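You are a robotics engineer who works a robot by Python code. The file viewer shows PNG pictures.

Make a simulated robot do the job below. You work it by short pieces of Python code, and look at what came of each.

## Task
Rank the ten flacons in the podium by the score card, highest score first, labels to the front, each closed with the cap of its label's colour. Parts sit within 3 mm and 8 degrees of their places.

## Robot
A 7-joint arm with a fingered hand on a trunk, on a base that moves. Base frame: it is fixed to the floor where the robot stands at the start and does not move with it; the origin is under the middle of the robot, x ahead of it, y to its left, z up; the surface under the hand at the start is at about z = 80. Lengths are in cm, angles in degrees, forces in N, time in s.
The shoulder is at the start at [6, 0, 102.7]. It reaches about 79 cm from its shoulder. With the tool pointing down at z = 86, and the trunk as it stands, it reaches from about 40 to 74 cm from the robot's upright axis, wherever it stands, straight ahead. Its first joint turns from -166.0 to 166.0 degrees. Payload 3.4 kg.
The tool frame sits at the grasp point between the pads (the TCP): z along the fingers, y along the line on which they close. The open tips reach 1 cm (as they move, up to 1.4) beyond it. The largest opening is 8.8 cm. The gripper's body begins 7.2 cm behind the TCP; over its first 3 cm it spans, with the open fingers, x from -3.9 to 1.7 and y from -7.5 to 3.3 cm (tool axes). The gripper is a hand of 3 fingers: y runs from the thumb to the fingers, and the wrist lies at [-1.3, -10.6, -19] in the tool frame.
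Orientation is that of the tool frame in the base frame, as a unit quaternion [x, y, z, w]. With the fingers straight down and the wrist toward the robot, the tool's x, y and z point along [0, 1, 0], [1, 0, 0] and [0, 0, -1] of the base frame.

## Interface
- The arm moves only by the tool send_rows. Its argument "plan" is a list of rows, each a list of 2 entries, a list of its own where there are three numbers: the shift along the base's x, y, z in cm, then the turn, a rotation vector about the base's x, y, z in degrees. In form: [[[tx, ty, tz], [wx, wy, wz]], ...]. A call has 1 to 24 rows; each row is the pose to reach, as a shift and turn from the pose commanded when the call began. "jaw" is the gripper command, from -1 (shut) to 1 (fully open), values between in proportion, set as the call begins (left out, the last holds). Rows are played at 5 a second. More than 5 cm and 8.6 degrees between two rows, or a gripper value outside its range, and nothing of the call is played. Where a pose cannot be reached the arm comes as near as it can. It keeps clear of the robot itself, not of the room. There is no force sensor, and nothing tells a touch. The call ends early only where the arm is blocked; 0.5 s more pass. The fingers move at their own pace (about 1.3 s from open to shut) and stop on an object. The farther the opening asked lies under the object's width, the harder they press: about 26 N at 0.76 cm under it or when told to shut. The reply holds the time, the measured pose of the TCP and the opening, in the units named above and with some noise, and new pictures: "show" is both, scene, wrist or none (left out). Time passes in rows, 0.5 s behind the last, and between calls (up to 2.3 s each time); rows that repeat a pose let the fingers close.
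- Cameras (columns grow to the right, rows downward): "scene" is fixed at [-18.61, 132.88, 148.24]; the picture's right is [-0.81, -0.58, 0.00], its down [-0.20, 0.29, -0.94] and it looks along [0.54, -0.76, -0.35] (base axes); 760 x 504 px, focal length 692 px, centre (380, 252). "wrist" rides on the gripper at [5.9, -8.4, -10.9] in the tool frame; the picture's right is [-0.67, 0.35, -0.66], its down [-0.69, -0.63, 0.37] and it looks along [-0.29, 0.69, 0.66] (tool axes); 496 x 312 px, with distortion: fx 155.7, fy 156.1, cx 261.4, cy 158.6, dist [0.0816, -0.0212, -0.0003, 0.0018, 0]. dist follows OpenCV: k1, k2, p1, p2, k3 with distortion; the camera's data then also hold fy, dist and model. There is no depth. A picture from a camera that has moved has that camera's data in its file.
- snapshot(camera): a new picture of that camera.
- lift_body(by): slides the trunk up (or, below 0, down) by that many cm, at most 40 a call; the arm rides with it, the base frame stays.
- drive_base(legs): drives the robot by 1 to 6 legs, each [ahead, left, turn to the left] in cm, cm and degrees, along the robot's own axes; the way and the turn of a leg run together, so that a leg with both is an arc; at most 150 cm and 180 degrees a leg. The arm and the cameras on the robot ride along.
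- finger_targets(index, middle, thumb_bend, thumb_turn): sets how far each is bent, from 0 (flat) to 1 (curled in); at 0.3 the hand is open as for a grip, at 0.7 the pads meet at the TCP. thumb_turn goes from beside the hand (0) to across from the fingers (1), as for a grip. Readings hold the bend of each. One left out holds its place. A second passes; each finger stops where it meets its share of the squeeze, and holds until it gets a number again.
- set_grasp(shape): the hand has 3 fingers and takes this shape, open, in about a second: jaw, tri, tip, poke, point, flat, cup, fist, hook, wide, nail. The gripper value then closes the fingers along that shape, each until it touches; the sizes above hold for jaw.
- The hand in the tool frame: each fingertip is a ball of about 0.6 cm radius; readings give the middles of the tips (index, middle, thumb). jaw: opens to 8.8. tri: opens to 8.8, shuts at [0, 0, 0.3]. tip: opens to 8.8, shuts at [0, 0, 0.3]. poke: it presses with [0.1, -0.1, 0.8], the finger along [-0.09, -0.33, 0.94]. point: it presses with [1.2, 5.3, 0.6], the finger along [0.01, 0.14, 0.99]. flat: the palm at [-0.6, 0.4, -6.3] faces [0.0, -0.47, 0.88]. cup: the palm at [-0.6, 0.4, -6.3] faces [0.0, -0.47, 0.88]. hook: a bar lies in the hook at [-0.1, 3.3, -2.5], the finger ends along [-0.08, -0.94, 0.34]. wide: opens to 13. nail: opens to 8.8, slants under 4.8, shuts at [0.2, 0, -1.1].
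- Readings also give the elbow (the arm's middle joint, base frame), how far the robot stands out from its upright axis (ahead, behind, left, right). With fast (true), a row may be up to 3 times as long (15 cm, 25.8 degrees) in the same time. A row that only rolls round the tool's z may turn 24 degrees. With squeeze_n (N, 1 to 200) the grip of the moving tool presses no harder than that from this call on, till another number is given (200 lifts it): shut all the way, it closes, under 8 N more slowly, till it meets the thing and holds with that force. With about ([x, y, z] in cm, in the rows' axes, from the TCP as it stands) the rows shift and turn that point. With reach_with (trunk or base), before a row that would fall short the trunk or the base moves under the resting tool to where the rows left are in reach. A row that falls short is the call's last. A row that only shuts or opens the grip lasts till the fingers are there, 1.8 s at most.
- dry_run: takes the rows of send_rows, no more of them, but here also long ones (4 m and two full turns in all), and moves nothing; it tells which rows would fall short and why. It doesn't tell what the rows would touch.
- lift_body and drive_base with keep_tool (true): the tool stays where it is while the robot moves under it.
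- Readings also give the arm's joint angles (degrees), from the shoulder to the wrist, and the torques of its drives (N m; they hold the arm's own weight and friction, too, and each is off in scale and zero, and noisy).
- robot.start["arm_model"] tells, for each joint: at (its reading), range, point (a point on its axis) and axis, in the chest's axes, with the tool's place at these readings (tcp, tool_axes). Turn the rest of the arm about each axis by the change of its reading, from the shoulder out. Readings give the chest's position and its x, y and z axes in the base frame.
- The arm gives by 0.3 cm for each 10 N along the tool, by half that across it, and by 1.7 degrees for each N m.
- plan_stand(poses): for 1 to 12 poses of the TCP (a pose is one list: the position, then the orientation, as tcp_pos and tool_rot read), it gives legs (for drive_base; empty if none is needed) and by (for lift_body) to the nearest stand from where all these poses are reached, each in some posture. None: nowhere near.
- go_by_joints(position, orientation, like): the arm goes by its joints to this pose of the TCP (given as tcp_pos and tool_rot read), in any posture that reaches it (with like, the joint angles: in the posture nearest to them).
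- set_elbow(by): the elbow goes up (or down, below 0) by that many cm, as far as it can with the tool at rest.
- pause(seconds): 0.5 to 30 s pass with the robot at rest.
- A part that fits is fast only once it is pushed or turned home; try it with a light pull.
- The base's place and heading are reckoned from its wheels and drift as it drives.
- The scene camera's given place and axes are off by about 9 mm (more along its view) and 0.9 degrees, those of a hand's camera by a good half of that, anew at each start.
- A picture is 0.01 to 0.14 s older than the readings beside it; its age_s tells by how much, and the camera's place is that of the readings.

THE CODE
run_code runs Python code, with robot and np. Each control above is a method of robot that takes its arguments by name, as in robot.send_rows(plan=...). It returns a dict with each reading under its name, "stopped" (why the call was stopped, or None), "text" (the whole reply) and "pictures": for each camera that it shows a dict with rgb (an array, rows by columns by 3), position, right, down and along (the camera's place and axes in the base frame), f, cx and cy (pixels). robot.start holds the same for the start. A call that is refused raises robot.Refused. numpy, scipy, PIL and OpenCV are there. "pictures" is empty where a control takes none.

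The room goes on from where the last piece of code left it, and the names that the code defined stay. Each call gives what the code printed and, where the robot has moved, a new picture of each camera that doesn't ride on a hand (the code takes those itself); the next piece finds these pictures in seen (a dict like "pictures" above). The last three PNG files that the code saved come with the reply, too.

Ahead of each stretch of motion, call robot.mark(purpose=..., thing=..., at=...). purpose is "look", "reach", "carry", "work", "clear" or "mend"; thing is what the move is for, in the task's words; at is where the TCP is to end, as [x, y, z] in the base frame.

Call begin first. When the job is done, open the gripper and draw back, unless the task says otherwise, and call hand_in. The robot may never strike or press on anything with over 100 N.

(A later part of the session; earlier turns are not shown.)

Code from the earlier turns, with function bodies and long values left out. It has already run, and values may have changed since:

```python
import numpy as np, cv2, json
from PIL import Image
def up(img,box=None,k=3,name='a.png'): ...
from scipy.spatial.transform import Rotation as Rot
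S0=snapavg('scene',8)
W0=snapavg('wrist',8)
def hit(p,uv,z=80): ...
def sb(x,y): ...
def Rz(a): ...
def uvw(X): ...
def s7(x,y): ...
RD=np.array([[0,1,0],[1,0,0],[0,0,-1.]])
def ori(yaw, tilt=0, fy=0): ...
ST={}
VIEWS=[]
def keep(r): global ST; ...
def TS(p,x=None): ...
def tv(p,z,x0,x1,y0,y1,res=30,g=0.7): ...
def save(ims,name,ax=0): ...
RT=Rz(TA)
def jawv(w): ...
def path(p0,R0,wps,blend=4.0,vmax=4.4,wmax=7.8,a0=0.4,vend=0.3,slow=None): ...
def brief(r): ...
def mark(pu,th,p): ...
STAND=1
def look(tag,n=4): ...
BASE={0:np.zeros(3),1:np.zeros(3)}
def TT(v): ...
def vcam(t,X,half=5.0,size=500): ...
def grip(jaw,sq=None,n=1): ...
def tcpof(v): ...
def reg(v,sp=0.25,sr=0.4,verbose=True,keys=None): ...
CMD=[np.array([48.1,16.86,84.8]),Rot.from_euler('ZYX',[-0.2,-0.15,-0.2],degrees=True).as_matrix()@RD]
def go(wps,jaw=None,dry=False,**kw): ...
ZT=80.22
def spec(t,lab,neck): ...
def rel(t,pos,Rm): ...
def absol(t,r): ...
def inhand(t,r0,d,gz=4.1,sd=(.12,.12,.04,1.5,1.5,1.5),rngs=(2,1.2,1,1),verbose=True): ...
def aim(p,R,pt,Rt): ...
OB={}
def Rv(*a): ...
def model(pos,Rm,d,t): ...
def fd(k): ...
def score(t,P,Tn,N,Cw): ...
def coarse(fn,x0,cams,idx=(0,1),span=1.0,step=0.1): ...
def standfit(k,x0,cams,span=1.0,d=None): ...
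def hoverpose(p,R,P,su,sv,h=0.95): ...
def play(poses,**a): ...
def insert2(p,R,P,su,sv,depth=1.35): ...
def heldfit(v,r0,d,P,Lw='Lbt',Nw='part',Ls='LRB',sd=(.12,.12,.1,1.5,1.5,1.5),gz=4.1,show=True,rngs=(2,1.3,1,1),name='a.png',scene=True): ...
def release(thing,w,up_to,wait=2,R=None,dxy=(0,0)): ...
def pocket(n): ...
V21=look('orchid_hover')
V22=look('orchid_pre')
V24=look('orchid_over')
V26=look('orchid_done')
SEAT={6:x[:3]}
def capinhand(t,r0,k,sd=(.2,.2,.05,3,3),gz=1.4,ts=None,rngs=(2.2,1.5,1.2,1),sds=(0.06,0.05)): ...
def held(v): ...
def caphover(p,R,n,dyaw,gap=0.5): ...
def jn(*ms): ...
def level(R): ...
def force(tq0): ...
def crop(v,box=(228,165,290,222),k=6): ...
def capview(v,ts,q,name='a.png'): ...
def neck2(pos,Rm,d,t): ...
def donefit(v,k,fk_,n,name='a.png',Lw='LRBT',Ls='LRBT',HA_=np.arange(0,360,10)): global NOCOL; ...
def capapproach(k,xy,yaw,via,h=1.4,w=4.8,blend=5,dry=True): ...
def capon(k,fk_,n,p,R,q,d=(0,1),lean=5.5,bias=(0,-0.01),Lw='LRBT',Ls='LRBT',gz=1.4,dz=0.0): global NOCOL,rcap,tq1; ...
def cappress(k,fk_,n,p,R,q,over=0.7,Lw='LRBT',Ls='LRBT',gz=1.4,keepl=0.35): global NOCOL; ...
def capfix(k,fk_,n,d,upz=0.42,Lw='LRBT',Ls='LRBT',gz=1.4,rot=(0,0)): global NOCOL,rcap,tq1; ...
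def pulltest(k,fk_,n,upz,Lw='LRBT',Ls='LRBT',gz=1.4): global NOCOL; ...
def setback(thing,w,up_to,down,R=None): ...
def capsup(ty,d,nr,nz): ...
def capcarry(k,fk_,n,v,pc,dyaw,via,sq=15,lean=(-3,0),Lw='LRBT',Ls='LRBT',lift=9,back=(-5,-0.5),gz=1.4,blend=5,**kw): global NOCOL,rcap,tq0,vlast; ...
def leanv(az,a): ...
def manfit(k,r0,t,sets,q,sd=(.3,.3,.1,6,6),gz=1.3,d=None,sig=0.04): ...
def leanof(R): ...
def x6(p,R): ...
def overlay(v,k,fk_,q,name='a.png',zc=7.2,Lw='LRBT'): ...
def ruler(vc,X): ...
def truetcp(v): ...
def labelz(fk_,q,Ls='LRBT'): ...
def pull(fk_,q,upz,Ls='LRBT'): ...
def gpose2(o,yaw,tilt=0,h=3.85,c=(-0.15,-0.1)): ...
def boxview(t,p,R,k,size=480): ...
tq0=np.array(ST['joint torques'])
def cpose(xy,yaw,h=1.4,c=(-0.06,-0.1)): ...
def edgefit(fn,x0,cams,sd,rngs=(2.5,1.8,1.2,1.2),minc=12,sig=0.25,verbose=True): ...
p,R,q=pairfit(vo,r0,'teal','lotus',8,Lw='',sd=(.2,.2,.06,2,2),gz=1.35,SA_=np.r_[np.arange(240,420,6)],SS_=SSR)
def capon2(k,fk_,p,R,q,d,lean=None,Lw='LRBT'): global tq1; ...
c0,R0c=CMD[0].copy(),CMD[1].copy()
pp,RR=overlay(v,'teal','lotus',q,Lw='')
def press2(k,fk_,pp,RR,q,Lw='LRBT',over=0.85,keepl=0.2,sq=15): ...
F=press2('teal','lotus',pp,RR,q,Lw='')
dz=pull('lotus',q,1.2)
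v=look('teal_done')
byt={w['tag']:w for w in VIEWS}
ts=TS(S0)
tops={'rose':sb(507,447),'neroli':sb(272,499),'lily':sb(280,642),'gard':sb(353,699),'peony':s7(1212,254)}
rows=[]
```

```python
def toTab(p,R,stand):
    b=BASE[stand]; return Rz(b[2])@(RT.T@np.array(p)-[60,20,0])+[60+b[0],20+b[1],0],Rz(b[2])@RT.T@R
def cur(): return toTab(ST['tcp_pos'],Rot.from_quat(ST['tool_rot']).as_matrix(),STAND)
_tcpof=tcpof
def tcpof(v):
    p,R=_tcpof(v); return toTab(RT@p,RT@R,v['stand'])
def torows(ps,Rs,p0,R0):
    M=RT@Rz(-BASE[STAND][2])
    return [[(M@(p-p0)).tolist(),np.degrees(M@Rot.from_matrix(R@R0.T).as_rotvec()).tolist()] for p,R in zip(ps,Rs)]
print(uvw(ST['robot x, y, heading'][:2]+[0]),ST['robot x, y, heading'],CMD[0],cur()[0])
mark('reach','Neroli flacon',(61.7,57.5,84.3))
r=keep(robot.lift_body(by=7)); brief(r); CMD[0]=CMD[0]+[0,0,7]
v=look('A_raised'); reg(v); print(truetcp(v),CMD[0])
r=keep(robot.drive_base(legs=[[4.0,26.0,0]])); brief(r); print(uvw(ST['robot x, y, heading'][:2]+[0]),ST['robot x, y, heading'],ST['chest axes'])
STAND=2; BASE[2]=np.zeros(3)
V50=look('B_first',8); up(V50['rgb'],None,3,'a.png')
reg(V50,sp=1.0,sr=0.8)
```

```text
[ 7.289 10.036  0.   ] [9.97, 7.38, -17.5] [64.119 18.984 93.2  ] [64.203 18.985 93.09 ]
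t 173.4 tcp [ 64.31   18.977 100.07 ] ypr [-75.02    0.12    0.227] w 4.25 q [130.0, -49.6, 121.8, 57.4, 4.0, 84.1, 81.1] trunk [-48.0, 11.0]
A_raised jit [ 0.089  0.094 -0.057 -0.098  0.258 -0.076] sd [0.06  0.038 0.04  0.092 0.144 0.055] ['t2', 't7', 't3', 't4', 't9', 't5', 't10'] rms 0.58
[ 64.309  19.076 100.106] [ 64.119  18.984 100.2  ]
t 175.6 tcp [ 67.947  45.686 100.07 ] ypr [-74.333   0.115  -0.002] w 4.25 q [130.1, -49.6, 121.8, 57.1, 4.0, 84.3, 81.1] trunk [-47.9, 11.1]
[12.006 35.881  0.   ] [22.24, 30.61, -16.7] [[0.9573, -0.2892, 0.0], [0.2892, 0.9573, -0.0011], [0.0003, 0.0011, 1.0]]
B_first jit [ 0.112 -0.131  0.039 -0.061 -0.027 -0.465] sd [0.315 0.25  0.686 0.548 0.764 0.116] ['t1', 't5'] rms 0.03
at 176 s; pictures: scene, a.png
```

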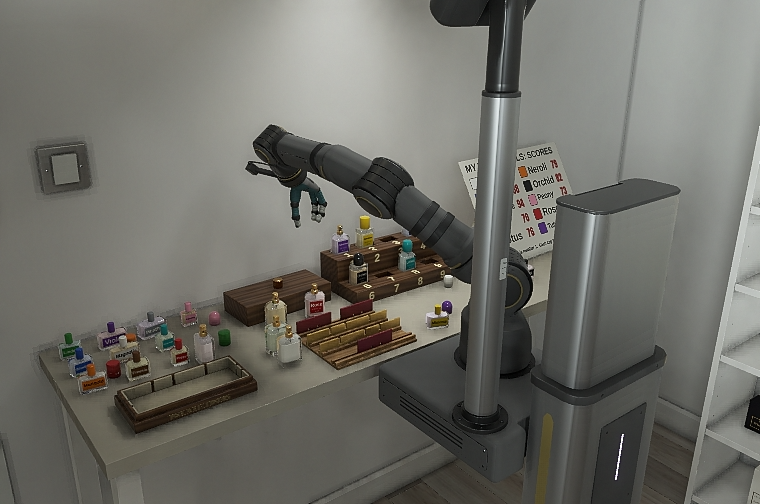

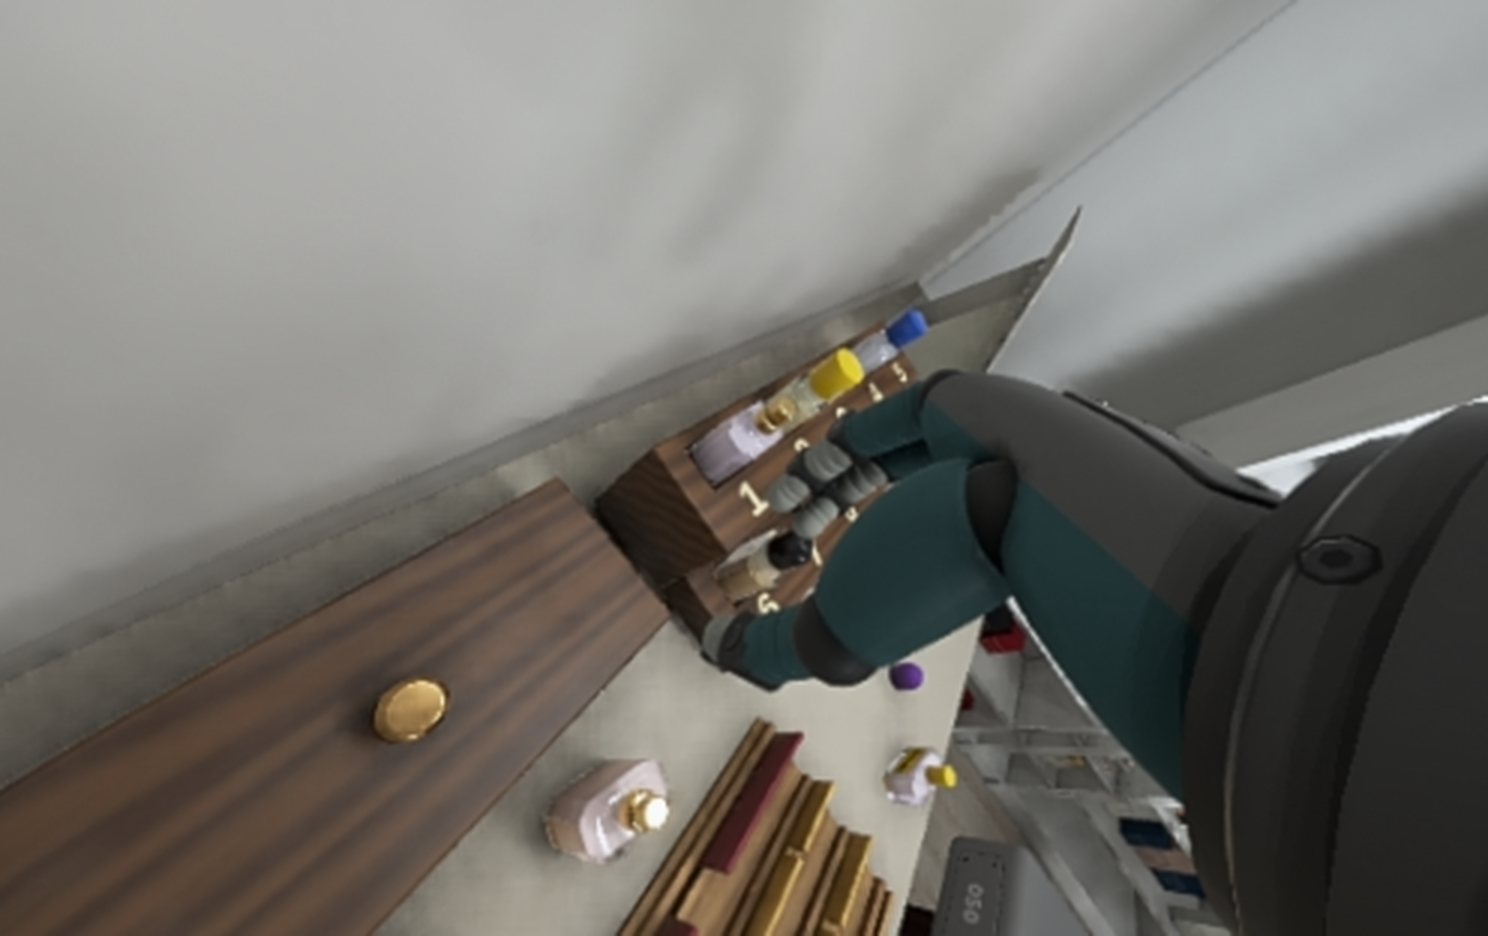

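```python
BASE[2]=np.array([-0.19,-0.17,-0.4]); V50['jit']=np.zeros(6)
a,b=cur(); c,d_=tcpof(V50); CMD[0]=(a+c)/2; CMD[1]=Rot.from_matrix(np.array([b,d_])).mean().as_matrix(); print(a,c)
G=gpose2([61.6,57.6,172],90)
wps=[(G[0]+[0,-1,9],G[1]),(G[0]+[0,0,6.5],None)]
go(wps+[G],dry=True); go(wps,jaw=jawv(6.5)); print(ST['elbow'])
V51=look('neroli_hover'); up(V51['rgb'],None,2.5,'b.png'); t=spec(TT(V51),'LRBT','full'); print(tcpof(V51)[0],CMD[0])
def standfit2(k,x0,cams,span=0.8,yaws=(-15,-10,-5,0,5,10,15)):
    d=fd(k); fn=lambda x,t: model(np.r_[x[:2],ZT],Rz(x[2]),d,t)
    x=coarse(fn,x0,cams,span=span)
    x=max([x+[0,0,y] for y in np.arange(yaws[0],yaws[-1]+.1,1.5)],key=lambda x: sum(score(t,*fn(x,t)) for t in cams))
    return edgefit(fn,coarse(fn,x,cams,span=0.2),cams,[1,1,10],minc=6,rngs=(1.8,1.3,1,1))
xn=standfit2('neroli',[61.6,57.6,172],[t])
Image.fromarray(boxview(t,np.r_[xn[:2],ZT],Rz(xn[2]),'neroli')).save('a.png')
```

```text
[ 67.936  45.46  100.07 ] [ 68.079  45.465 100.281]
8 rows; every row is in reach
t 177.6 tcp [62.068 57.528 90.61 ] ypr [-98.082  -0.174   0.274] w 6.6 q [124.4, -66.2, 123.0, 44.4, 17.0, 103.4, 115.1] trunk [-47.9, 11.1]
  ! ["joints allow a turn about the tool's z of: [10.0, -110.0]"]
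[48.9, 42.26, 109.27]
[61.825 57.496 90.912] [61.735 57.48  90.87 ]
coarse [ 61.2  57.9 172. ] 26.8
coarse [ 61.2  57.9 176.5] 30.0
fit [ 61.209  57.864 176.477] sd [0.01  0.016 0.429] n [60] med 0.15
at 178 s; pictures: scene, b.png, a.png
```

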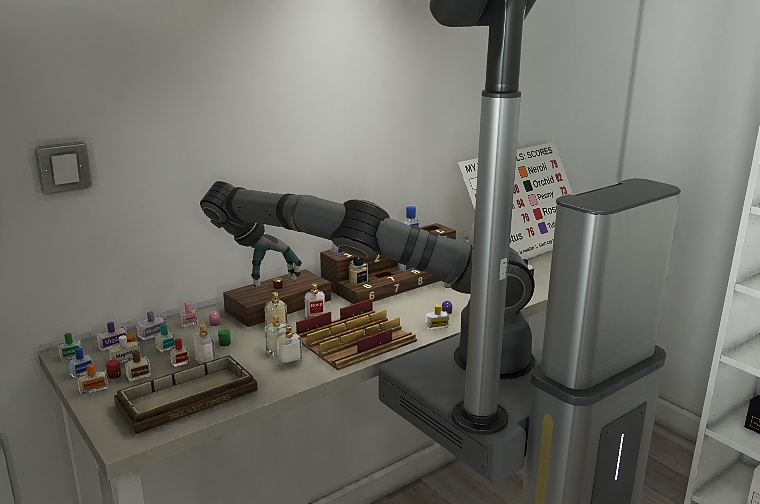

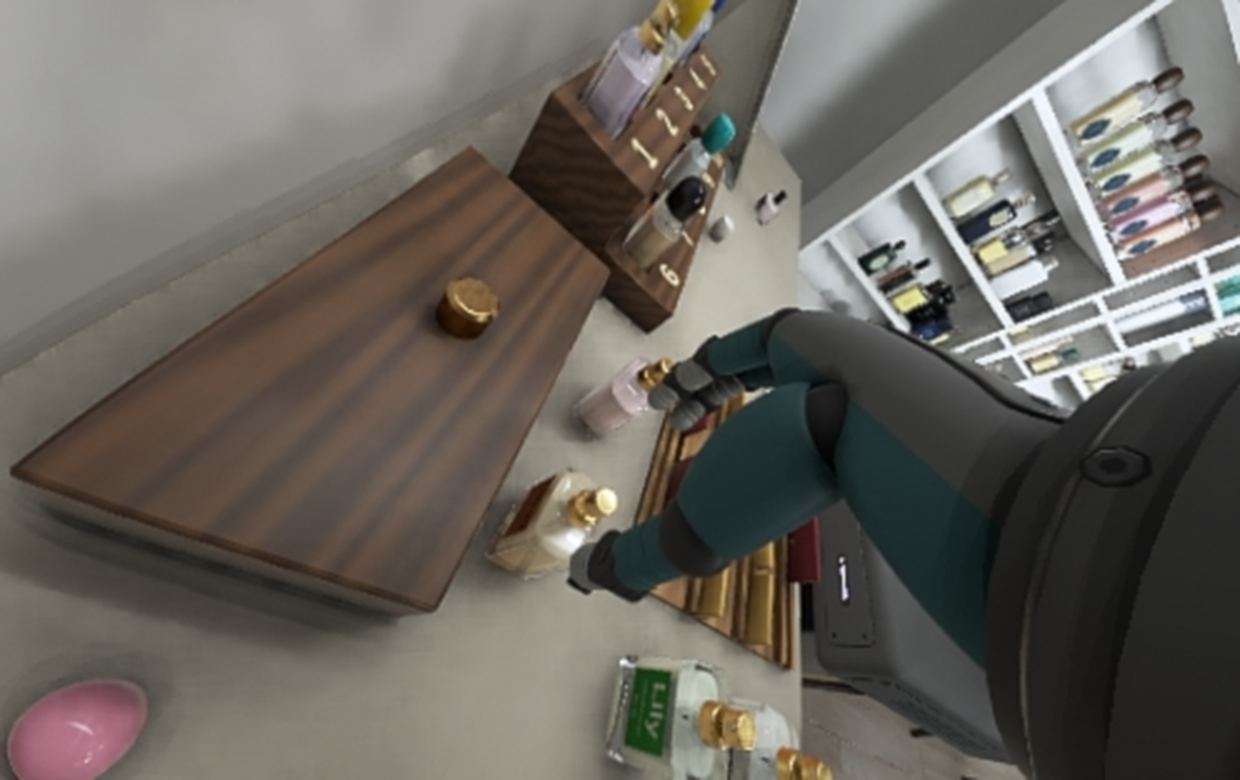

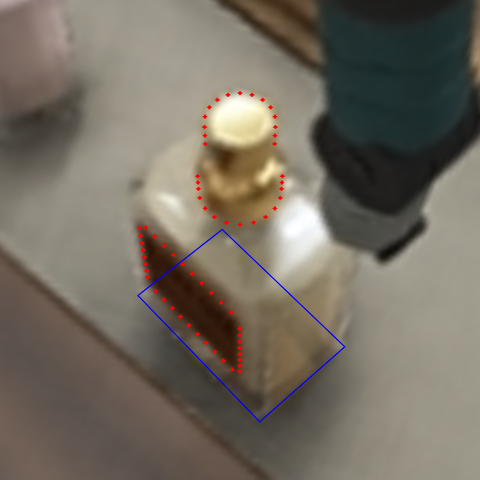

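```python
xy_=standfit2('lily',[51.3,63.0,190],[spec(TT(V51),'LRBT','full')]); OB['lily']=xy_
im1=boxview(spec(TT(V51),'LRBT','full'),np.r_[xy_[:2],ZT],Rz(xy_[2]),'lily')
off=CMD[0]-tcpof(V51)[0]
G=gpose2(np.r_[xn[:2]+off[:2],xn[2]],90,h=3.8,c=(-0.18,-0.15))
go([(G[0]+[0,0,3.5],G[1]),G],vmax=3,blend=2,vend=0.25)
V52=look('neroli_pre'); t=spec(TT(V52),'LRBT','part')
xn2=standfit('neroli',xn,[t],0.4); pn=np.r_[xn2[:2],ZT]; print('rel tool',tcpof(V52)[1].T@(pn-tcpof(V52)[0])); rn=rel(t,pn,Rz(xn2[2]))
im0=boxview(t,pn,Rz(xn2[2]),'neroli')
grip(-1,14)
V53=look('neroli_grip'); t=spec(TT(V53),'LRBT','part'); p,R=inhand(t,rn,fd('neroli'),sd=(.2,.2,.04,2,2,3)); print(p-pn,x6(p,R)[3:],ST['elbow'])
save([im0,boxview(t,p,R,'neroli'),im1],'a.png',1)
rn=rel(t,p,R)
P7=pocket(7); h=hoverpose(p+CMD[0]-tcpof(V53)[0],R,P7,-1,-1)
wps=[(CMD[0]+[0,0,9.5],None),((57,46,95),ori(-20)),((57,31,95),ori(55)),(h[0]+[-1,0,4.8],h[1]),(h[0]+[0,0,2.5],None),h]
go(wps,dry=True,blend=5,wmax=8.3,vmax=4.7)
```

```text
coarse [ 51.3  63.1 190. ] 35.7
coarse [ 51.3  63.1 184. ] 36.7
fit [ 51.34   63.138 185.409] sd [0.013 0.009 0.54 ] n [66] med 0.15
t 179.1 tcp [61.296 57.657 84.15 ] ypr [-93.633  -0.071   0.246] w 6.6 q [119.6, -67.6, 126.4, 55.7, 15.8, 91.0, 115.1] trunk [-47.9, 11.1]
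  ! ["joints allow a turn about the tool's z of: [20.0, -100.0]"]
coarse [ 61.309  57.764 176.477] 31.9
fit [ 61.382  57.843 176.005] sd [0.008 0.015 0.337] n [50] med 0.12
rel tool [ 0.006 -0.268  4.03 ]
t 181.0 tcp [61.29  57.676 84.13 ] ypr [-93.633  -0.071   0.246] w 3.63 q [119.6, -67.6, 126.4, 55.8, 15.8, 90.9, 115.1] trunk [-47.9, 11.1]
  ! ["joints allow a turn about the tool's z of: [20.0, -100.0]"]
  tips [[0.54, 2.13, 0.27], [-0.96, 2.21, 0.34], [0.03, -2.74, 0.19]] bend [0.56, 0.56, 0.53, 1.0]
fit [ 0.021 -0.04   0.002  0.711 -0.573 -0.55 ] sd [0.019 0.034 0.039 0.608 0.343 0.377] n [43] med 0.12
[ 0.06   0.035 -0.012] [  0.734  -0.584 175.468] [47.44, 44.07, 108.51]
28 rows; would fall short: row 22, 23, 24 (row 22: joint 6 at its end (1 is at the shoulder); short by 1.1 cm and 109.0 degrees; another posture of the arm reaches the last pose; with reach_with the robot looks for a place from which the rows are in reach)
at 181 s; pictures: scene, a.png
```

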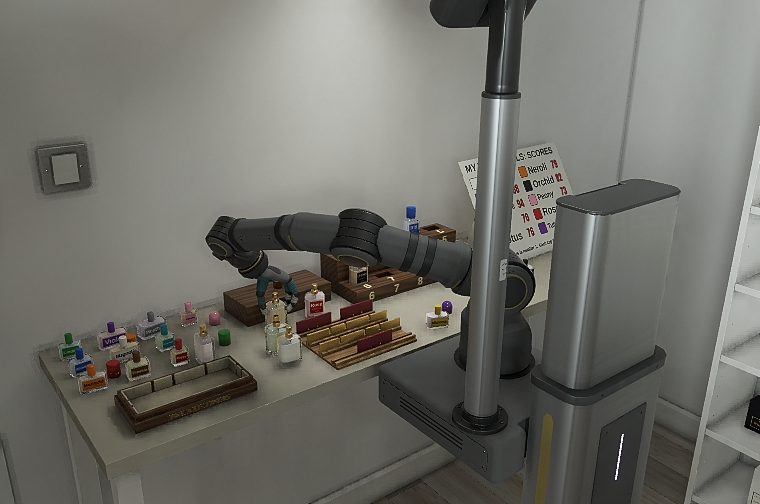

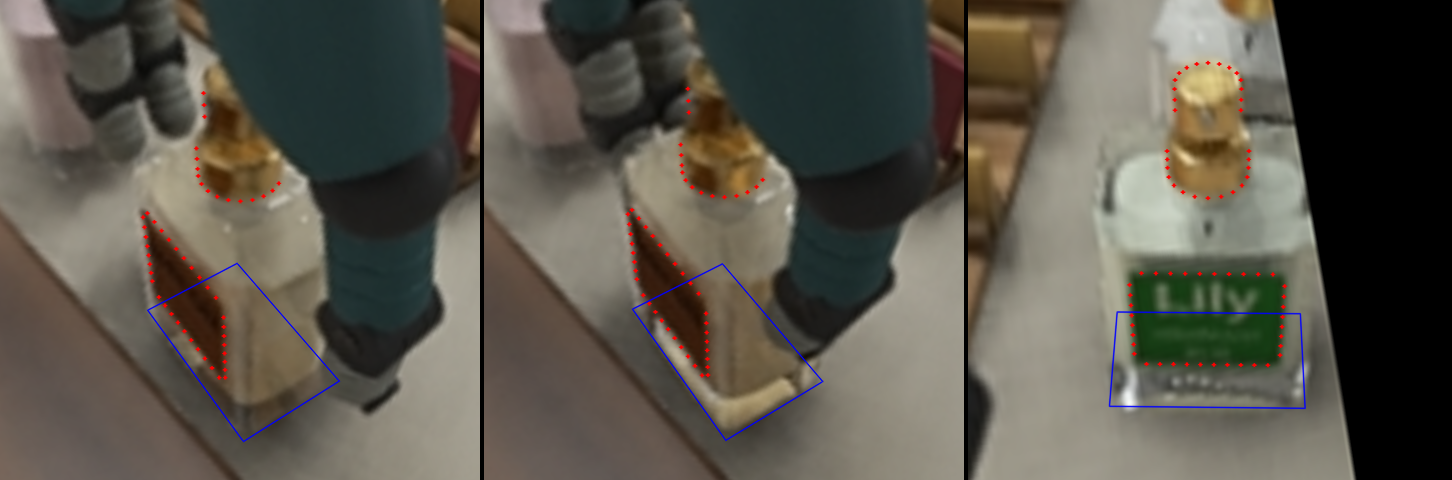

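```python
def torows(ps,Rs,p0,R0):
    M=RT@Rz(-BASE[STAND][2]); rows=[]; prev=np.zeros(3)
    for p,R in zip(ps,Rs):
        w=Rot.from_matrix(R@R0.T).as_rotvec(); n=np.linalg.norm(w)
        if n>1e-6:
            w2=w*(1-2*np.pi/n)
            if np.linalg.norm(w2-prev)<np.linalg.norm(w-prev): w=w2
        prev=w; rows.append([(M@(p-p0)).tolist(),np.degrees(M@w).tolist()])
    return rows
wps=[(CMD[0]+[0,0,6],Rz(8)@CMD[1]),((59,53,94.5),ori(-55)),((56,40,95),ori(10)),((58,29,95),ori(65)),(h[0]+[-1,0,4.8],h[1]),(h[0]+[0,0,2.5],None),h]
go(wps,dry=True,blend=5,wmax=8.0,vmax=4.7)
ps,Rs=path(CMD[0],CMD[1],wps,blend=5,wmax=8.0,vmax=4.7); print(np.c_[ps,[Rot.from_matrix(R@RD.T).as_euler('ZYX',degrees=True)[0] for R in Rs]].round(1))
```

```text
27 rows; every row is in reach
[[ 61.3  57.7  86.2 -91.1]
 [ 61.2  57.4  89.6 -86.3]
 [ 60.8  56.6  91.3 -78.6]
 [ 60.2  55.4  92.4 -70.7]
 [ 59.6  54.2  93.4 -62.8]
 [ 59.   52.6  94.3 -55. ]
 [ 58.6  51.4  94.6 -47. ]
 [ 58.3  49.8  94.6 -39.2]
 [ 57.9  48.3  94.7 -31.3]
 [ 57.5  46.7  94.7 -23.4]
 [ 57.2  45.1  94.8 -15.5]
 [ 56.8  43.5  94.9  -7.6]
 [ 56.5  42.   94.9   0.2]
 [ 56.2  40.4  95.    8.1]
 [ 56.2  38.8  95.   16. ]
 [ 56.5  37.2  95.   23.9]
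 [ 56.8  35.6  95.   31.8]
 [ 57.1  34.1  95.   39.6]
 [ 57.4  32.5  95.   47.5]
 [ 57.7  30.9  95.   55.4]
 [ 58.   29.7  94.9  63.3]
 [ 59.1  28.5  94.7  70.8]
 [ 60.5  27.8  94.3  78.4]
 [ 61.8  27.1  93.8  85.9]
 [ 63.2  26.6  92.8  91.3]
 [ 63.9  26.6  90.1  91.3]
 [ 63.9  26.6  88.7  91.3]]
at 181 s; pictures: scene
```

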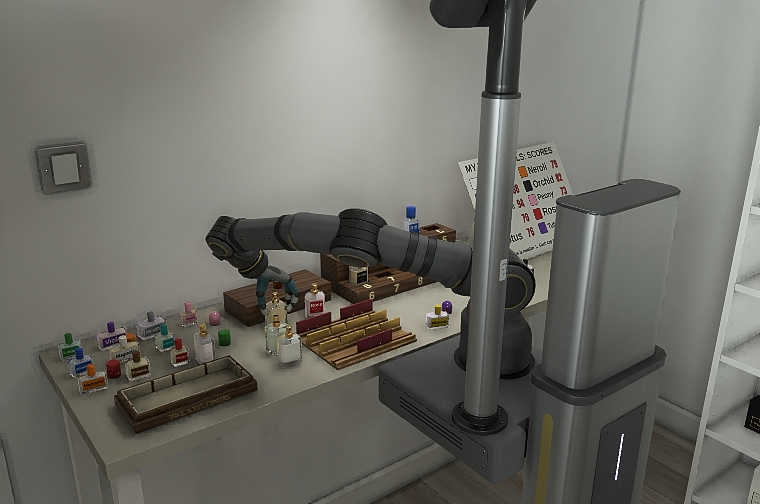

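```python
mark('carry','Neroli flacon',P7+[-0.2,0.1,2.7])
go([(CMD[0]+[0,0,5],Rz(4)@CMD[1]),((59,53,94.5),ori(-55))],blend=4,wmax=8.2,vmax=4.7,vend=0.6)
wps=[((56,40,95),ori(10)),((58,29,95),ori(65)),(h[0]+[-0.7,0,4.8],h[1]),(h[0]+[0,0,2.5],None),h]
go(wps,blend=4,wmax=8.2,vmax=4.7,a0=0.6); print(ST['elbow'],ST['fingertips'])
V54=look('neroli_over'); reg(V54)
p,R=heldfit(V54,rn,fd('neroli'),P7,Lw='LRBT',Ls='LRBT'); print(CMD[0],tcpof(V54)[0])
up(V54['rgb'],None,2,'b.png')
```

```text
t 183.0 tcp [58.953 53.065 94.39 ] ypr [-55.295  -0.131   0.096] w 3.51 q [97.5, -36.6, 116.7, 93.5, -5.1, 62.1, 84.1] trunk [-47.9, 11.1]
  ! ["joints allow a turn about the tool's z of: [70.0, -60.0]"]
t 188.4 tcp [63.733 26.643 88.89 ] ypr [91.136 -4.529 -7.478] w 3.44 q [64.6, 87.0, 98.1, 71.1, -49.2, 86.7, -84.4] trunk [-47.9, 11.1]
  ! ["joints allow a turn about the tool's z of: [260.0, -80.0]"]
[34.68, 3.56, 102.22] [[0.45, 2.19, 0.25], [-1.05, 2.22, 0.34], [0.03, -2.74, 0.19]]
neroli_over jit [ 0.311 -0.195 -0.018  0.094 -0.127  0.032] sd [0.109 0.061 0.079 0.25  0.416 0.093] ['t6', 't7', 't8'] rms 0.41
fit [ 0.061 -0.023  0.008 -0.628  0.67  -0.613  0.011  0.008] sd [0.021 0.035 0.037 0.575 0.293 0.414 0.036 0.031] n [50, 36] med 0.14
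foot [ 0.137 -0.069  1.154] rot [ 3.159 -6.606 -0.748]
[63.881 26.624 88.747] [63.557 26.715 88.937]
at 188 s; pictures: scene, a.png, b.png
```

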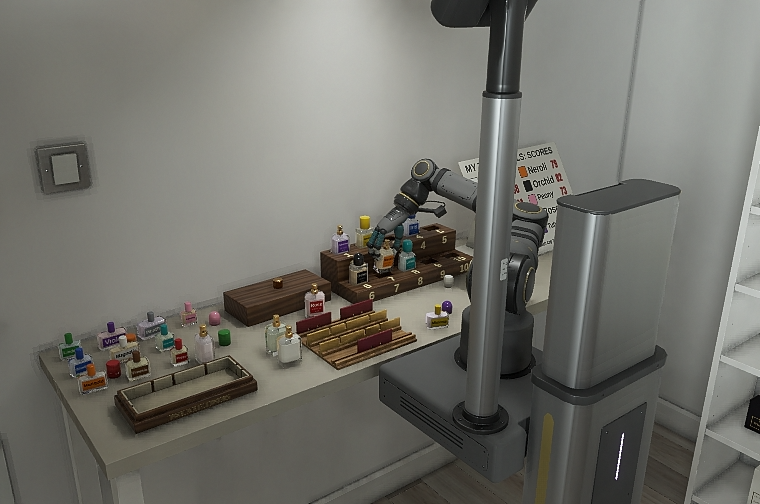

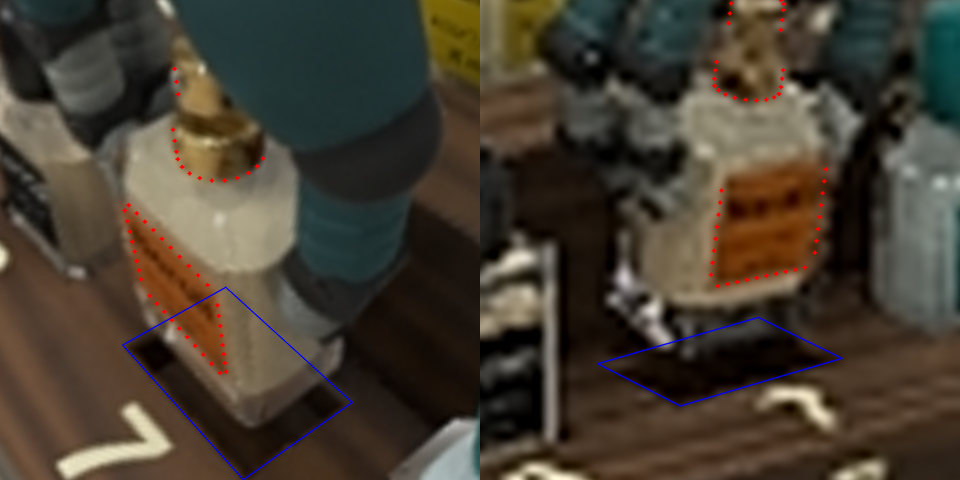

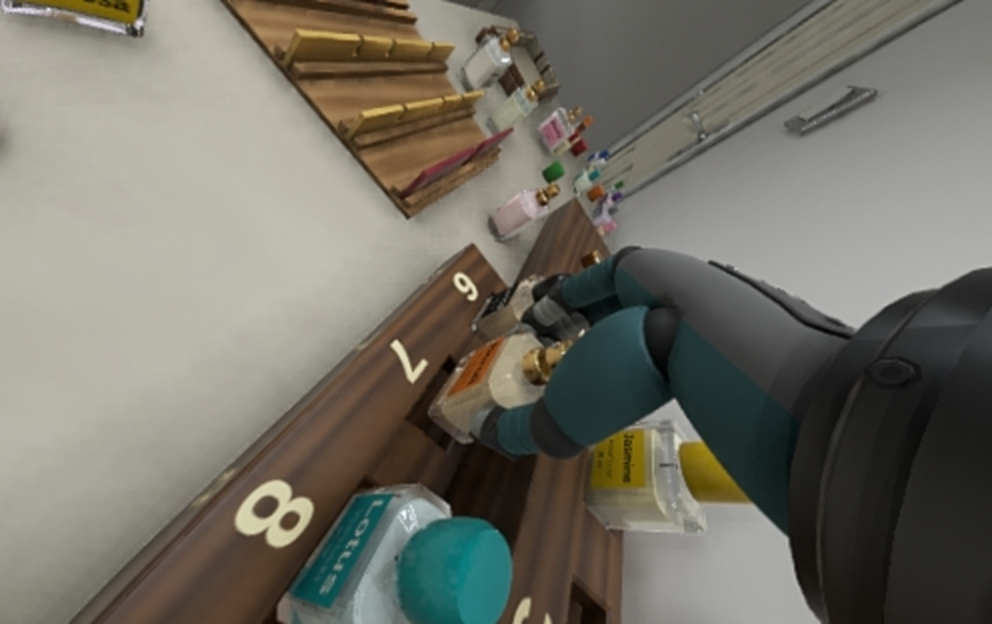

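```python
rn=rel(TT(V54),p,R); tq0=np.array(ST['joint torques'])
BASE[2]=BASE[2]+[0.16,-0.17,0]; V54['jit'][:2]-=[0.16,-0.17]
insert2(p,R,P7-[0.03,0,0],-1,-1)
V55=look('neroli_in'); reg(V55); print(ST['fingertips'],force(tq0),ST['elbow'])
p,R=heldfit(V55,rn,fd('neroli'),P7,Lw='LRBT',Ls='LRBT',sd=(.15,.15,.2,2,2,1))
```

```text
t 190.6 tcp [64.209 26.737 86.29 ] ypr [91.715 -1.758 -1.034] w 3.44 q [58.3, 87.2, 95.0, 63.8, -51.2, 91.0, -83.8] trunk [-47.9, 11.1]
  ! ["joints allow a turn about the tool's z of: [250.0, -30.0]"]
neroli_in jit [ 0.076 -0.021  0.022  0.105 -0.052  0.038] sd [0.09  0.062 0.083 0.284 0.381 0.087] ['t6', 't7', 't8'] rms 0.86
[[0.45, 2.19, 0.25], [-0.94, 2.11, 0.28], [0.03, -2.74, 0.19]] [-0.641  1.018  1.989] [37.74, 4.79, 101.89]
fit [ 0.004  0.009  0.032 -0.443 -0.394 -0.483 -0.     0.001] sd [0.018 0.035 0.042 0.654 0.302 0.423 0.035 0.034] n [50, 36] med 0.15
foot [ 0.126 -0.084 -1.306] rot [-0.244 -0.604 -0.286]
at 191 s; pictures: scene, a.png
```

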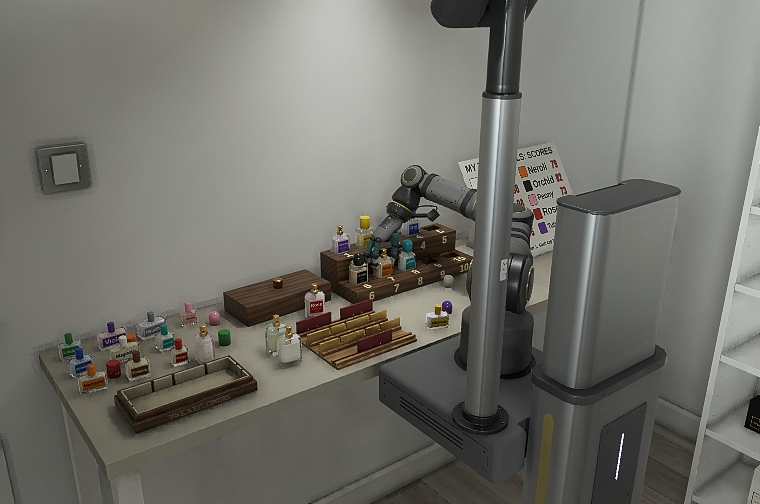

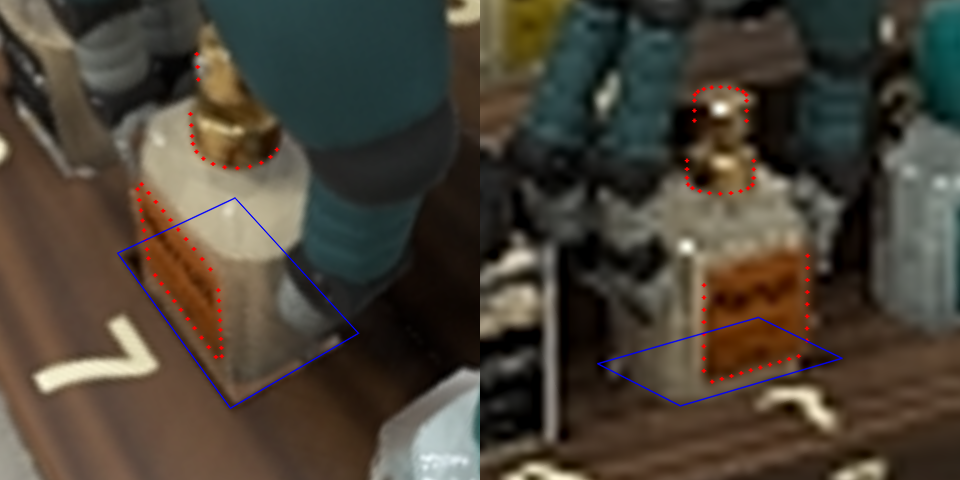

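```python
release('Neroli flacon',5.5,92.6,R=ori(90))
V56=look('neroli_done'); reg(V56)
x=edgefit(lambda x,t: model(np.r_[x[:2],P7[2]-1.35],Rz(x[2]),fd('neroli'),t),np.r_[P7[:2],0],[spec(TT(V56),'LRT','full')],[.2,.2,2],minc=8); print(x[:2]-P7[:2]); SEAT[7]=np.r_[x[:2],P7[2]-1.35]
ol=np.array([51.45,63.0,185.4]); G=gpose2(ol,-90,18,h=3.8)
wps=[((57,32,95),ori(92)),(G[0]+[0.5,-5,9.5],G[1]),(G[0]+[0,0,6.5],None)]
go(wps+[G],dry=True,blend=5); mark('reach','Lily flacon',G[0]); go(wps,jaw=jawv(6.5),blend=5); print(ST['elbow'])
V57=look('lily_hover'); t=spec(TT(V57),'','full'); print(tcpof(V57)[0],CMD[0])
xy2=standfit('lily',ol,[t],0.5)
im0=boxview(t,np.r_[xy2[:2],ZT],Rz(ol[2]),'lily')
save([im0,tv(TT(V57),85,41,57,55,71,30,1)],'a.png',1); up(V57['rgb'],None,2,'b.png')
```

```text
t 193.2 tcp [64.248 26.645 92.71 ] ypr [89.738  0.131  0.096] w 5.54 q [55.9, 79.7, 96.8, 59.5, -47.5, 95.7, -79.2] trunk [-47.9, 11.1]
  ! ["joints allow a turn about the tool's z of: [230.0, -20.0]"]
neroli_done jit [ 0.056  0.05   0.002  0.102 -0.052 -0.076] sd [0.125 0.096 0.076 0.277 0.355 0.085] ['t6', 't7', 't8'] rms 0.39
fit [64.329 26.548 -0.513] sd [0.011 0.014 0.498] n [48] med 0.18
[ 0.097 -0.032]
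13 rows; every row is in reach
t 196.0 tcp [51.619 62.936 90.87 ] ypr [95.249  0.058 18.388] w 6.54 q [27.3, 76.1, 91.2, 87.7, -40.9, 70.6, -33.7] trunk [-47.9, 11.1]
  ! ["joints allow a turn about the tool's z of: [180.0, -60.0]"]
[48.25, 14.19, 107.0]
[51.645 62.916 90.969] [51.391 63.095 90.852]
coarse [ 51.65  62.9  185.4 ] 21.8
fit [ 51.637  62.955 185.4  ] sd [ 0.013  0.019 10.   ] n [26] med 0.15
at 196 s; pictures: scene, a.png, b.png
```

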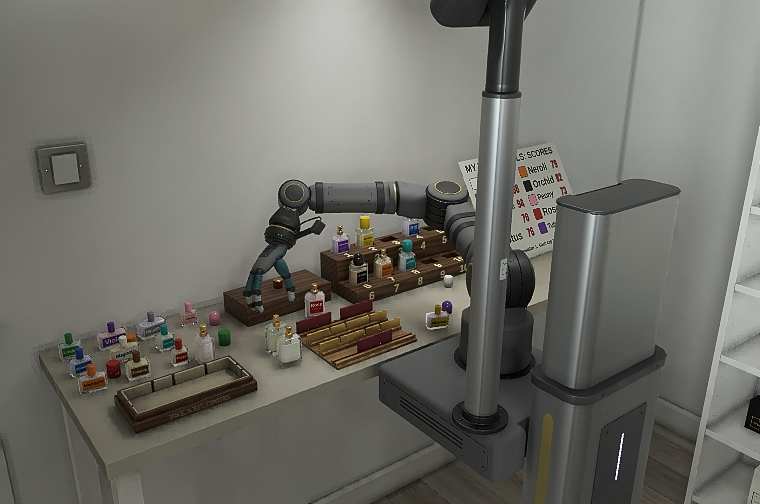

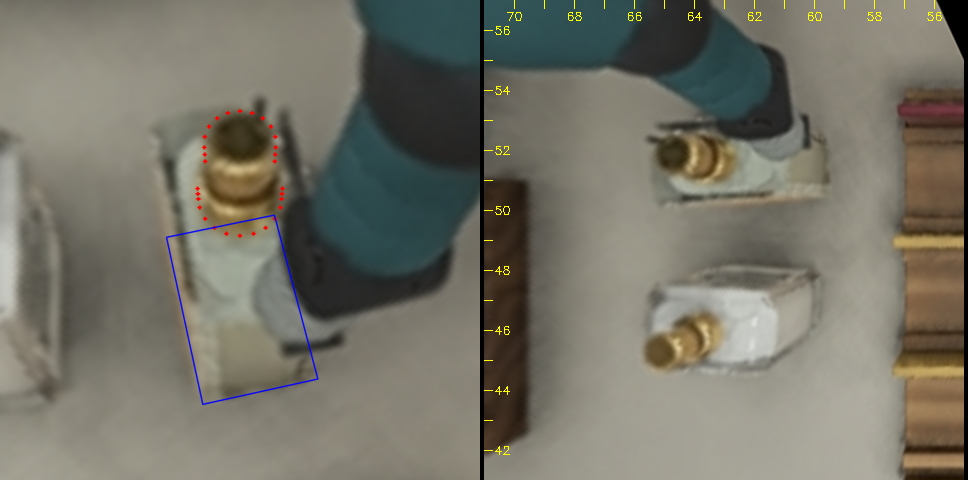

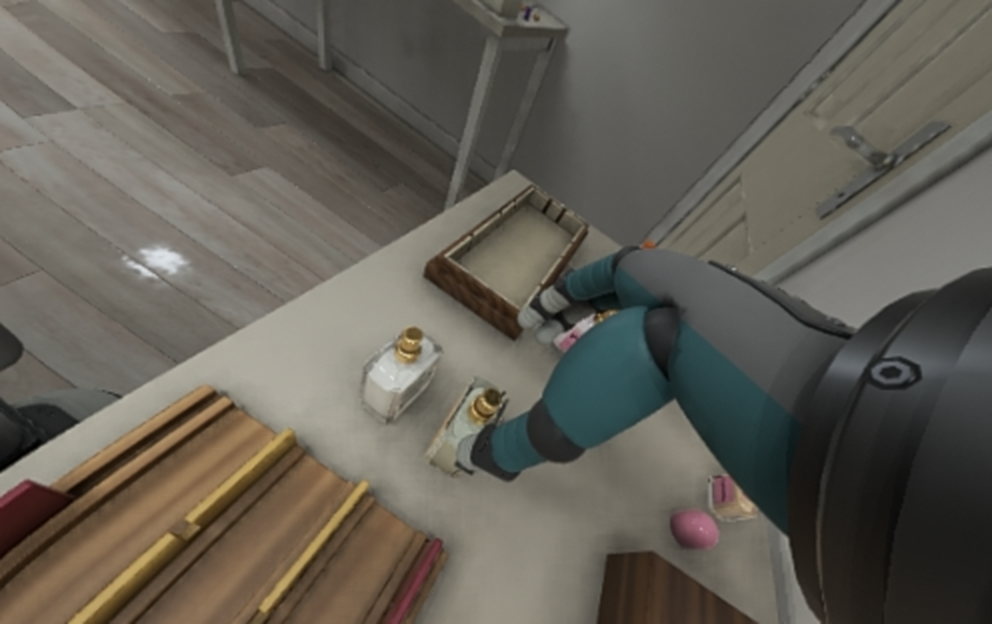

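```python
off=CMD[0]-tcpof(V57)[0]
G=gpose2(np.r_[xy2[:2]+off[:2],ol[2]],-90,18,h=3.8)
go([(G[0]+[0,0,3.5],G[1]),G],vmax=3,blend=2,vend=0.25,jaw=None)
V58=look('lily_pre'); t=spec(TT(V58),'','full'); print(tcpof(V58)[0],CMD[0])
xy3=standfit('lily',xy2,[t],0.4); pl=np.r_[xy3[:2],ZT]; Rl_=Rz(ol[2]); rl=rel(t,pl,Rl_)
print('rel tool',tcpof(V58)[1].T@(pl+[0,0,3.85]-tcpof(V58)[0])); im0=boxview(t,pl,Rl_,'lily')
grip(-1,14)
V59=look('lily_grip'); t=spec(TT(V59),'','full')
save([im0,boxview(t,*absol(t,rl),'lily')],'a.png',1)
P10=pocket(10); h=hoverpose(pl+CMD[0]-tcpof(V58)[0],Rl_,P10,-1,1)
w1=[(CMD[0]+[0,0,6],None),((51.5,56,94),ori(55,-9))]
w2=[((52,40,94.5),ori(10,0)),((54,16,94.5),ori(-55,12)),(h[0]+[-3,1,4.0],h[1]),(h[0]+[0,0,2.0],None),h]
go(w1+w2,dry=True,blend=4,wmax=8.2,vmax=4.7)
```

```text
t 197.5 tcp [51.598 63.138 84.42 ] ypr [95.362  0.04  18.39 ] w 6.54 q [27.2, 82.2, 85.7, 89.9, -45.8, 64.9, -36.4] trunk [-47.9, 11.1]
  ! ["joints allow a turn about the tool's z of: [190.0, -70.0]"]
[51.596 63.109 84.645] [51.323 63.229 84.352]
coarse [ 51.637  63.055 185.4  ] 22.1
fit [ 51.641  63.08  185.4  ] sd [ 0.01   0.016 10.   ] n [24] med 0.13
rel tool [-0.22  -0.032  0.533]
t 199.3 tcp [51.614 63.122 84.41 ] ypr [95.249  0.058 18.388] w 3.64 q [27.3, 82.2, 85.7, 89.9, -45.9, 64.9, -36.4] trunk [-47.9, 11.1]
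  ! ["joints allow a turn about the tool's z of: [190.0, -70.0]"]
  tips [[0.54, 2.23, 0.33], [-0.86, 2.16, 0.27], [0.02, -2.76, 0.18]] bend [0.56, 0.55, 0.52, 1.0]
28 rows; every row is in reach
at 199 s; pictures: scene, a.png
```

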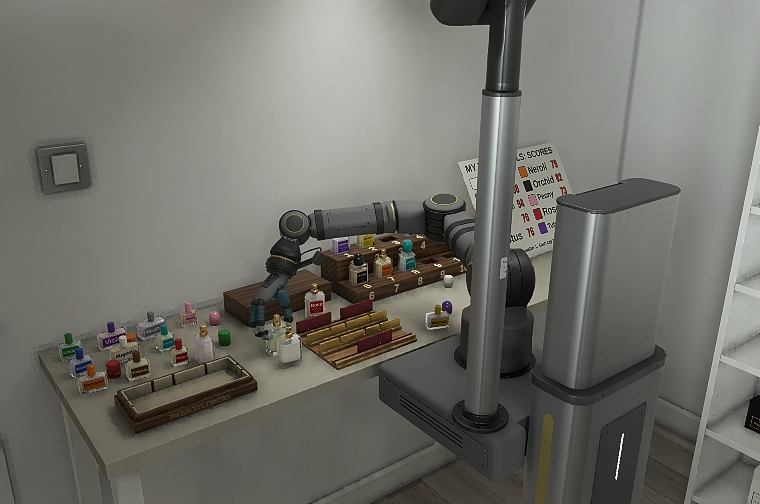

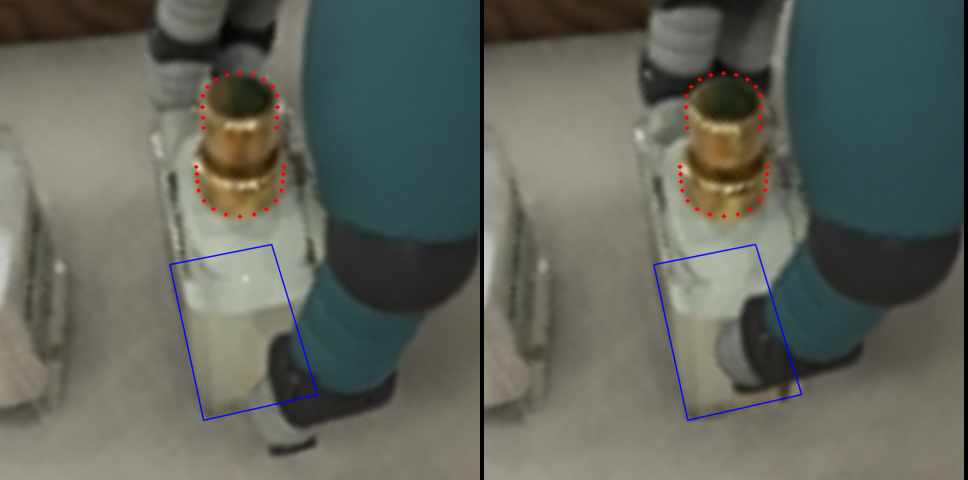

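```python
Rg=CMD[1].copy()
w1=[(CMD[0]+[0,0,6],None),((52,56,94),Rz(-40)@Rg)]
w2=[((52,40,94.5),Rz(-85)@Rg),((54,16,94.5),Rz(-150)@Rg),(h[0]+[-3,1,4.0],h[1]),(h[0]+[0,0,2.0],None),h]
go(w1+w2,dry=True,blend=4,wmax=8.2,vmax=4.7)
mark('carry','Lily flacon',P10+[0,0,2.7])
go(w1,blend=4,wmax=8.2,vmax=4.7,vend=0.6); print(ST['elbow'])
go(w2,blend=4,wmax=8.2,vmax=4.7,a0=0.6); print(ST['elbow'],ST['fingertips'])
V60=look('lily_over'); reg(V60)
p,R=heldfit(V60,rl,fd('lily'),P10,Lw='',Nw='full',Ls='LRBT',sd=(.15,.15,.15,1,1,1)); print(CMD[0],tcpof(V60)[0])
up(V60['rgb'],None,2,'b.png')
```

```text
28 rows; every row is in reach
t 201.5 tcp [52.177 55.783 93.95 ] ypr [55.319 -0.008 18.174] w 3.53 q [58.3, 61.3, 96.4, 115.2, -42.8, 46.1, -0.5] trunk [-47.9, 11.1]
  ! ["joints allow a turn about the tool's z of: [170.0, -110.0]"]
[36.79, 8.15, 113.4]
t 206.5 tcp [64.033  4.388 88.94 ] ypr [-90.159  -3.996  24.91 ] w 3.55 q [61.6, 36.2, 41.8, 99.5, -90.6, 42.5, 132.7] trunk [-47.9, 11.1]
  ! ["joints allow a turn about the tool's z of: [90.0, -180.0]"]
[33.28, 12.5, 120.22] [[0.51, 2.16, 0.27], [-0.89, 2.15, 0.33], [0.04, -2.67, 0.19]]
lily_over jit [-0.005  0.276  0.06   0.112 -0.008 -0.131] sd [0.083 0.076 0.085 0.376 0.378 0.163] ['t4', 't5'] rms 0.05
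fit [ 0.008  0.173  0.084  0.165 -0.716 -0.043 -0.037 -0.015] sd [0.024 0.04  0.044 0.666 0.488 0.802 0.04  0.035] n [25, 36] med 0.11
foot [0.303 0.114 1.01 ] rot [-3.939 -7.415  0.091]
[63.811  4.705 89.123] [64.004  4.442 89.054]
at 207 s; pictures: scene, a.png, b.png
```

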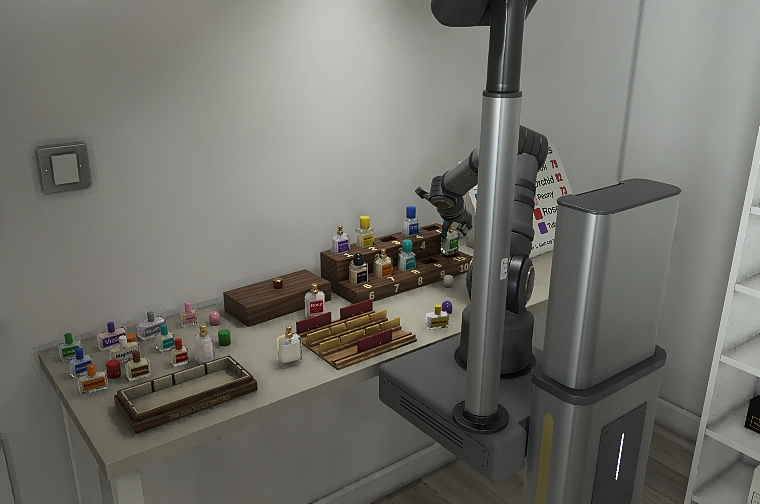

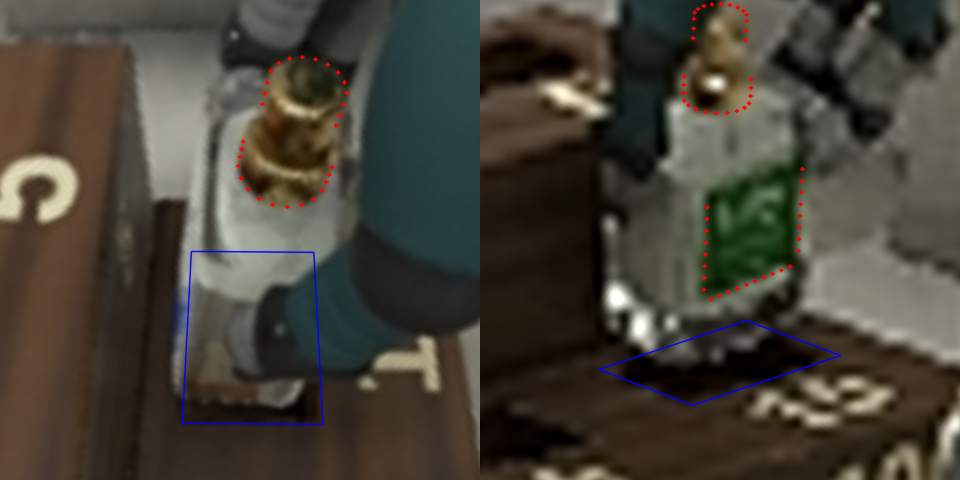

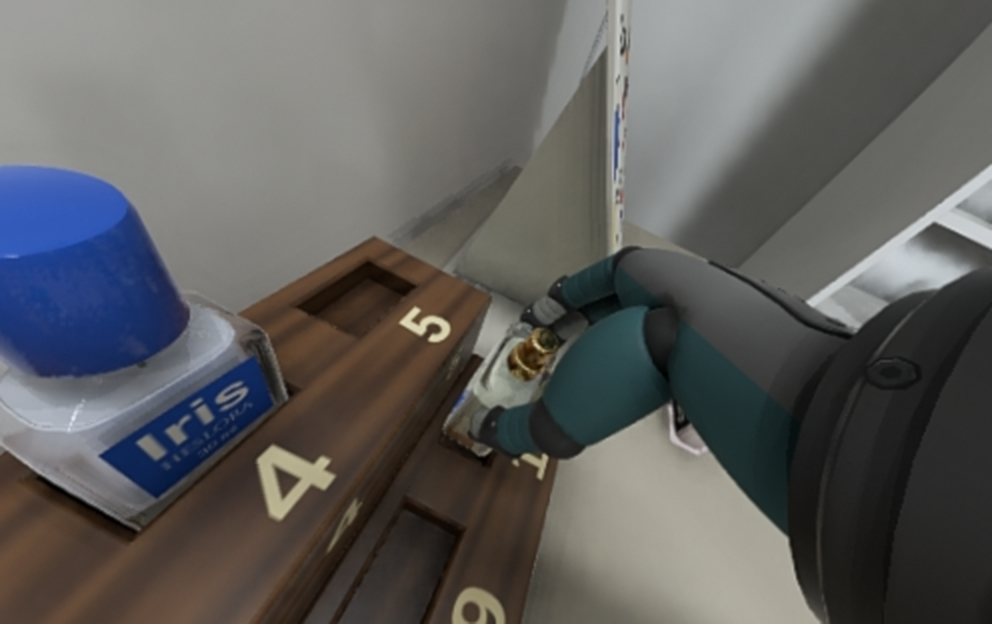

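```python
rl=rel(TT(V60),p,R); tq0=np.array(ST['joint torques'])
insert2(p,R,P10+[-0.04,0.03,0],-1,1)
V61=look('lily_in'); reg(V61); print(ST['fingertips'],force(tq0),ST['elbow'])
p,R=heldfit(V61,rl,fd('lily'),P10,Lw='',Nw='full',Ls='LRBT',sd=(.15,.15,.2,2,2,1))
```

```text
t 208.8 tcp [64.214  4.14  86.73 ] ypr [-90.145  -0.109  17.703] w 3.52 q [59.8, 42.6, 42.3, 91.1, -81.4, 48.2, 118.8] trunk [-47.9, 11.1]
  ! ["joints allow a turn about the tool's z of: [70.0, -160.0]"]
lily_in jit [ 0.139  0.26   0.032  0.139 -0.058 -0.273] sd [0.071 0.07  0.07  0.407 0.395 0.128] ['t4', 't5'] rms 0.07
[[0.53, 2.25, 0.37], [-0.89, 2.15, 0.33], [0.14, -2.71, 0.21]] [ 0.492 -3.271 -1.122] [34.51, 10.61, 117.77]
fit [ 0.018 -0.016  0.067 -0.741  0.539 -0.069 -0.018 -0.01 ] sd [0.026 0.038 0.042 0.806 0.523 0.83  0.04  0.036] n [30, 36] med 0.1
foot [-0.004 -0.002 -1.171] rot [-0.611  0.231 -0.252]
at 209 s; pictures: scene, a.png
```

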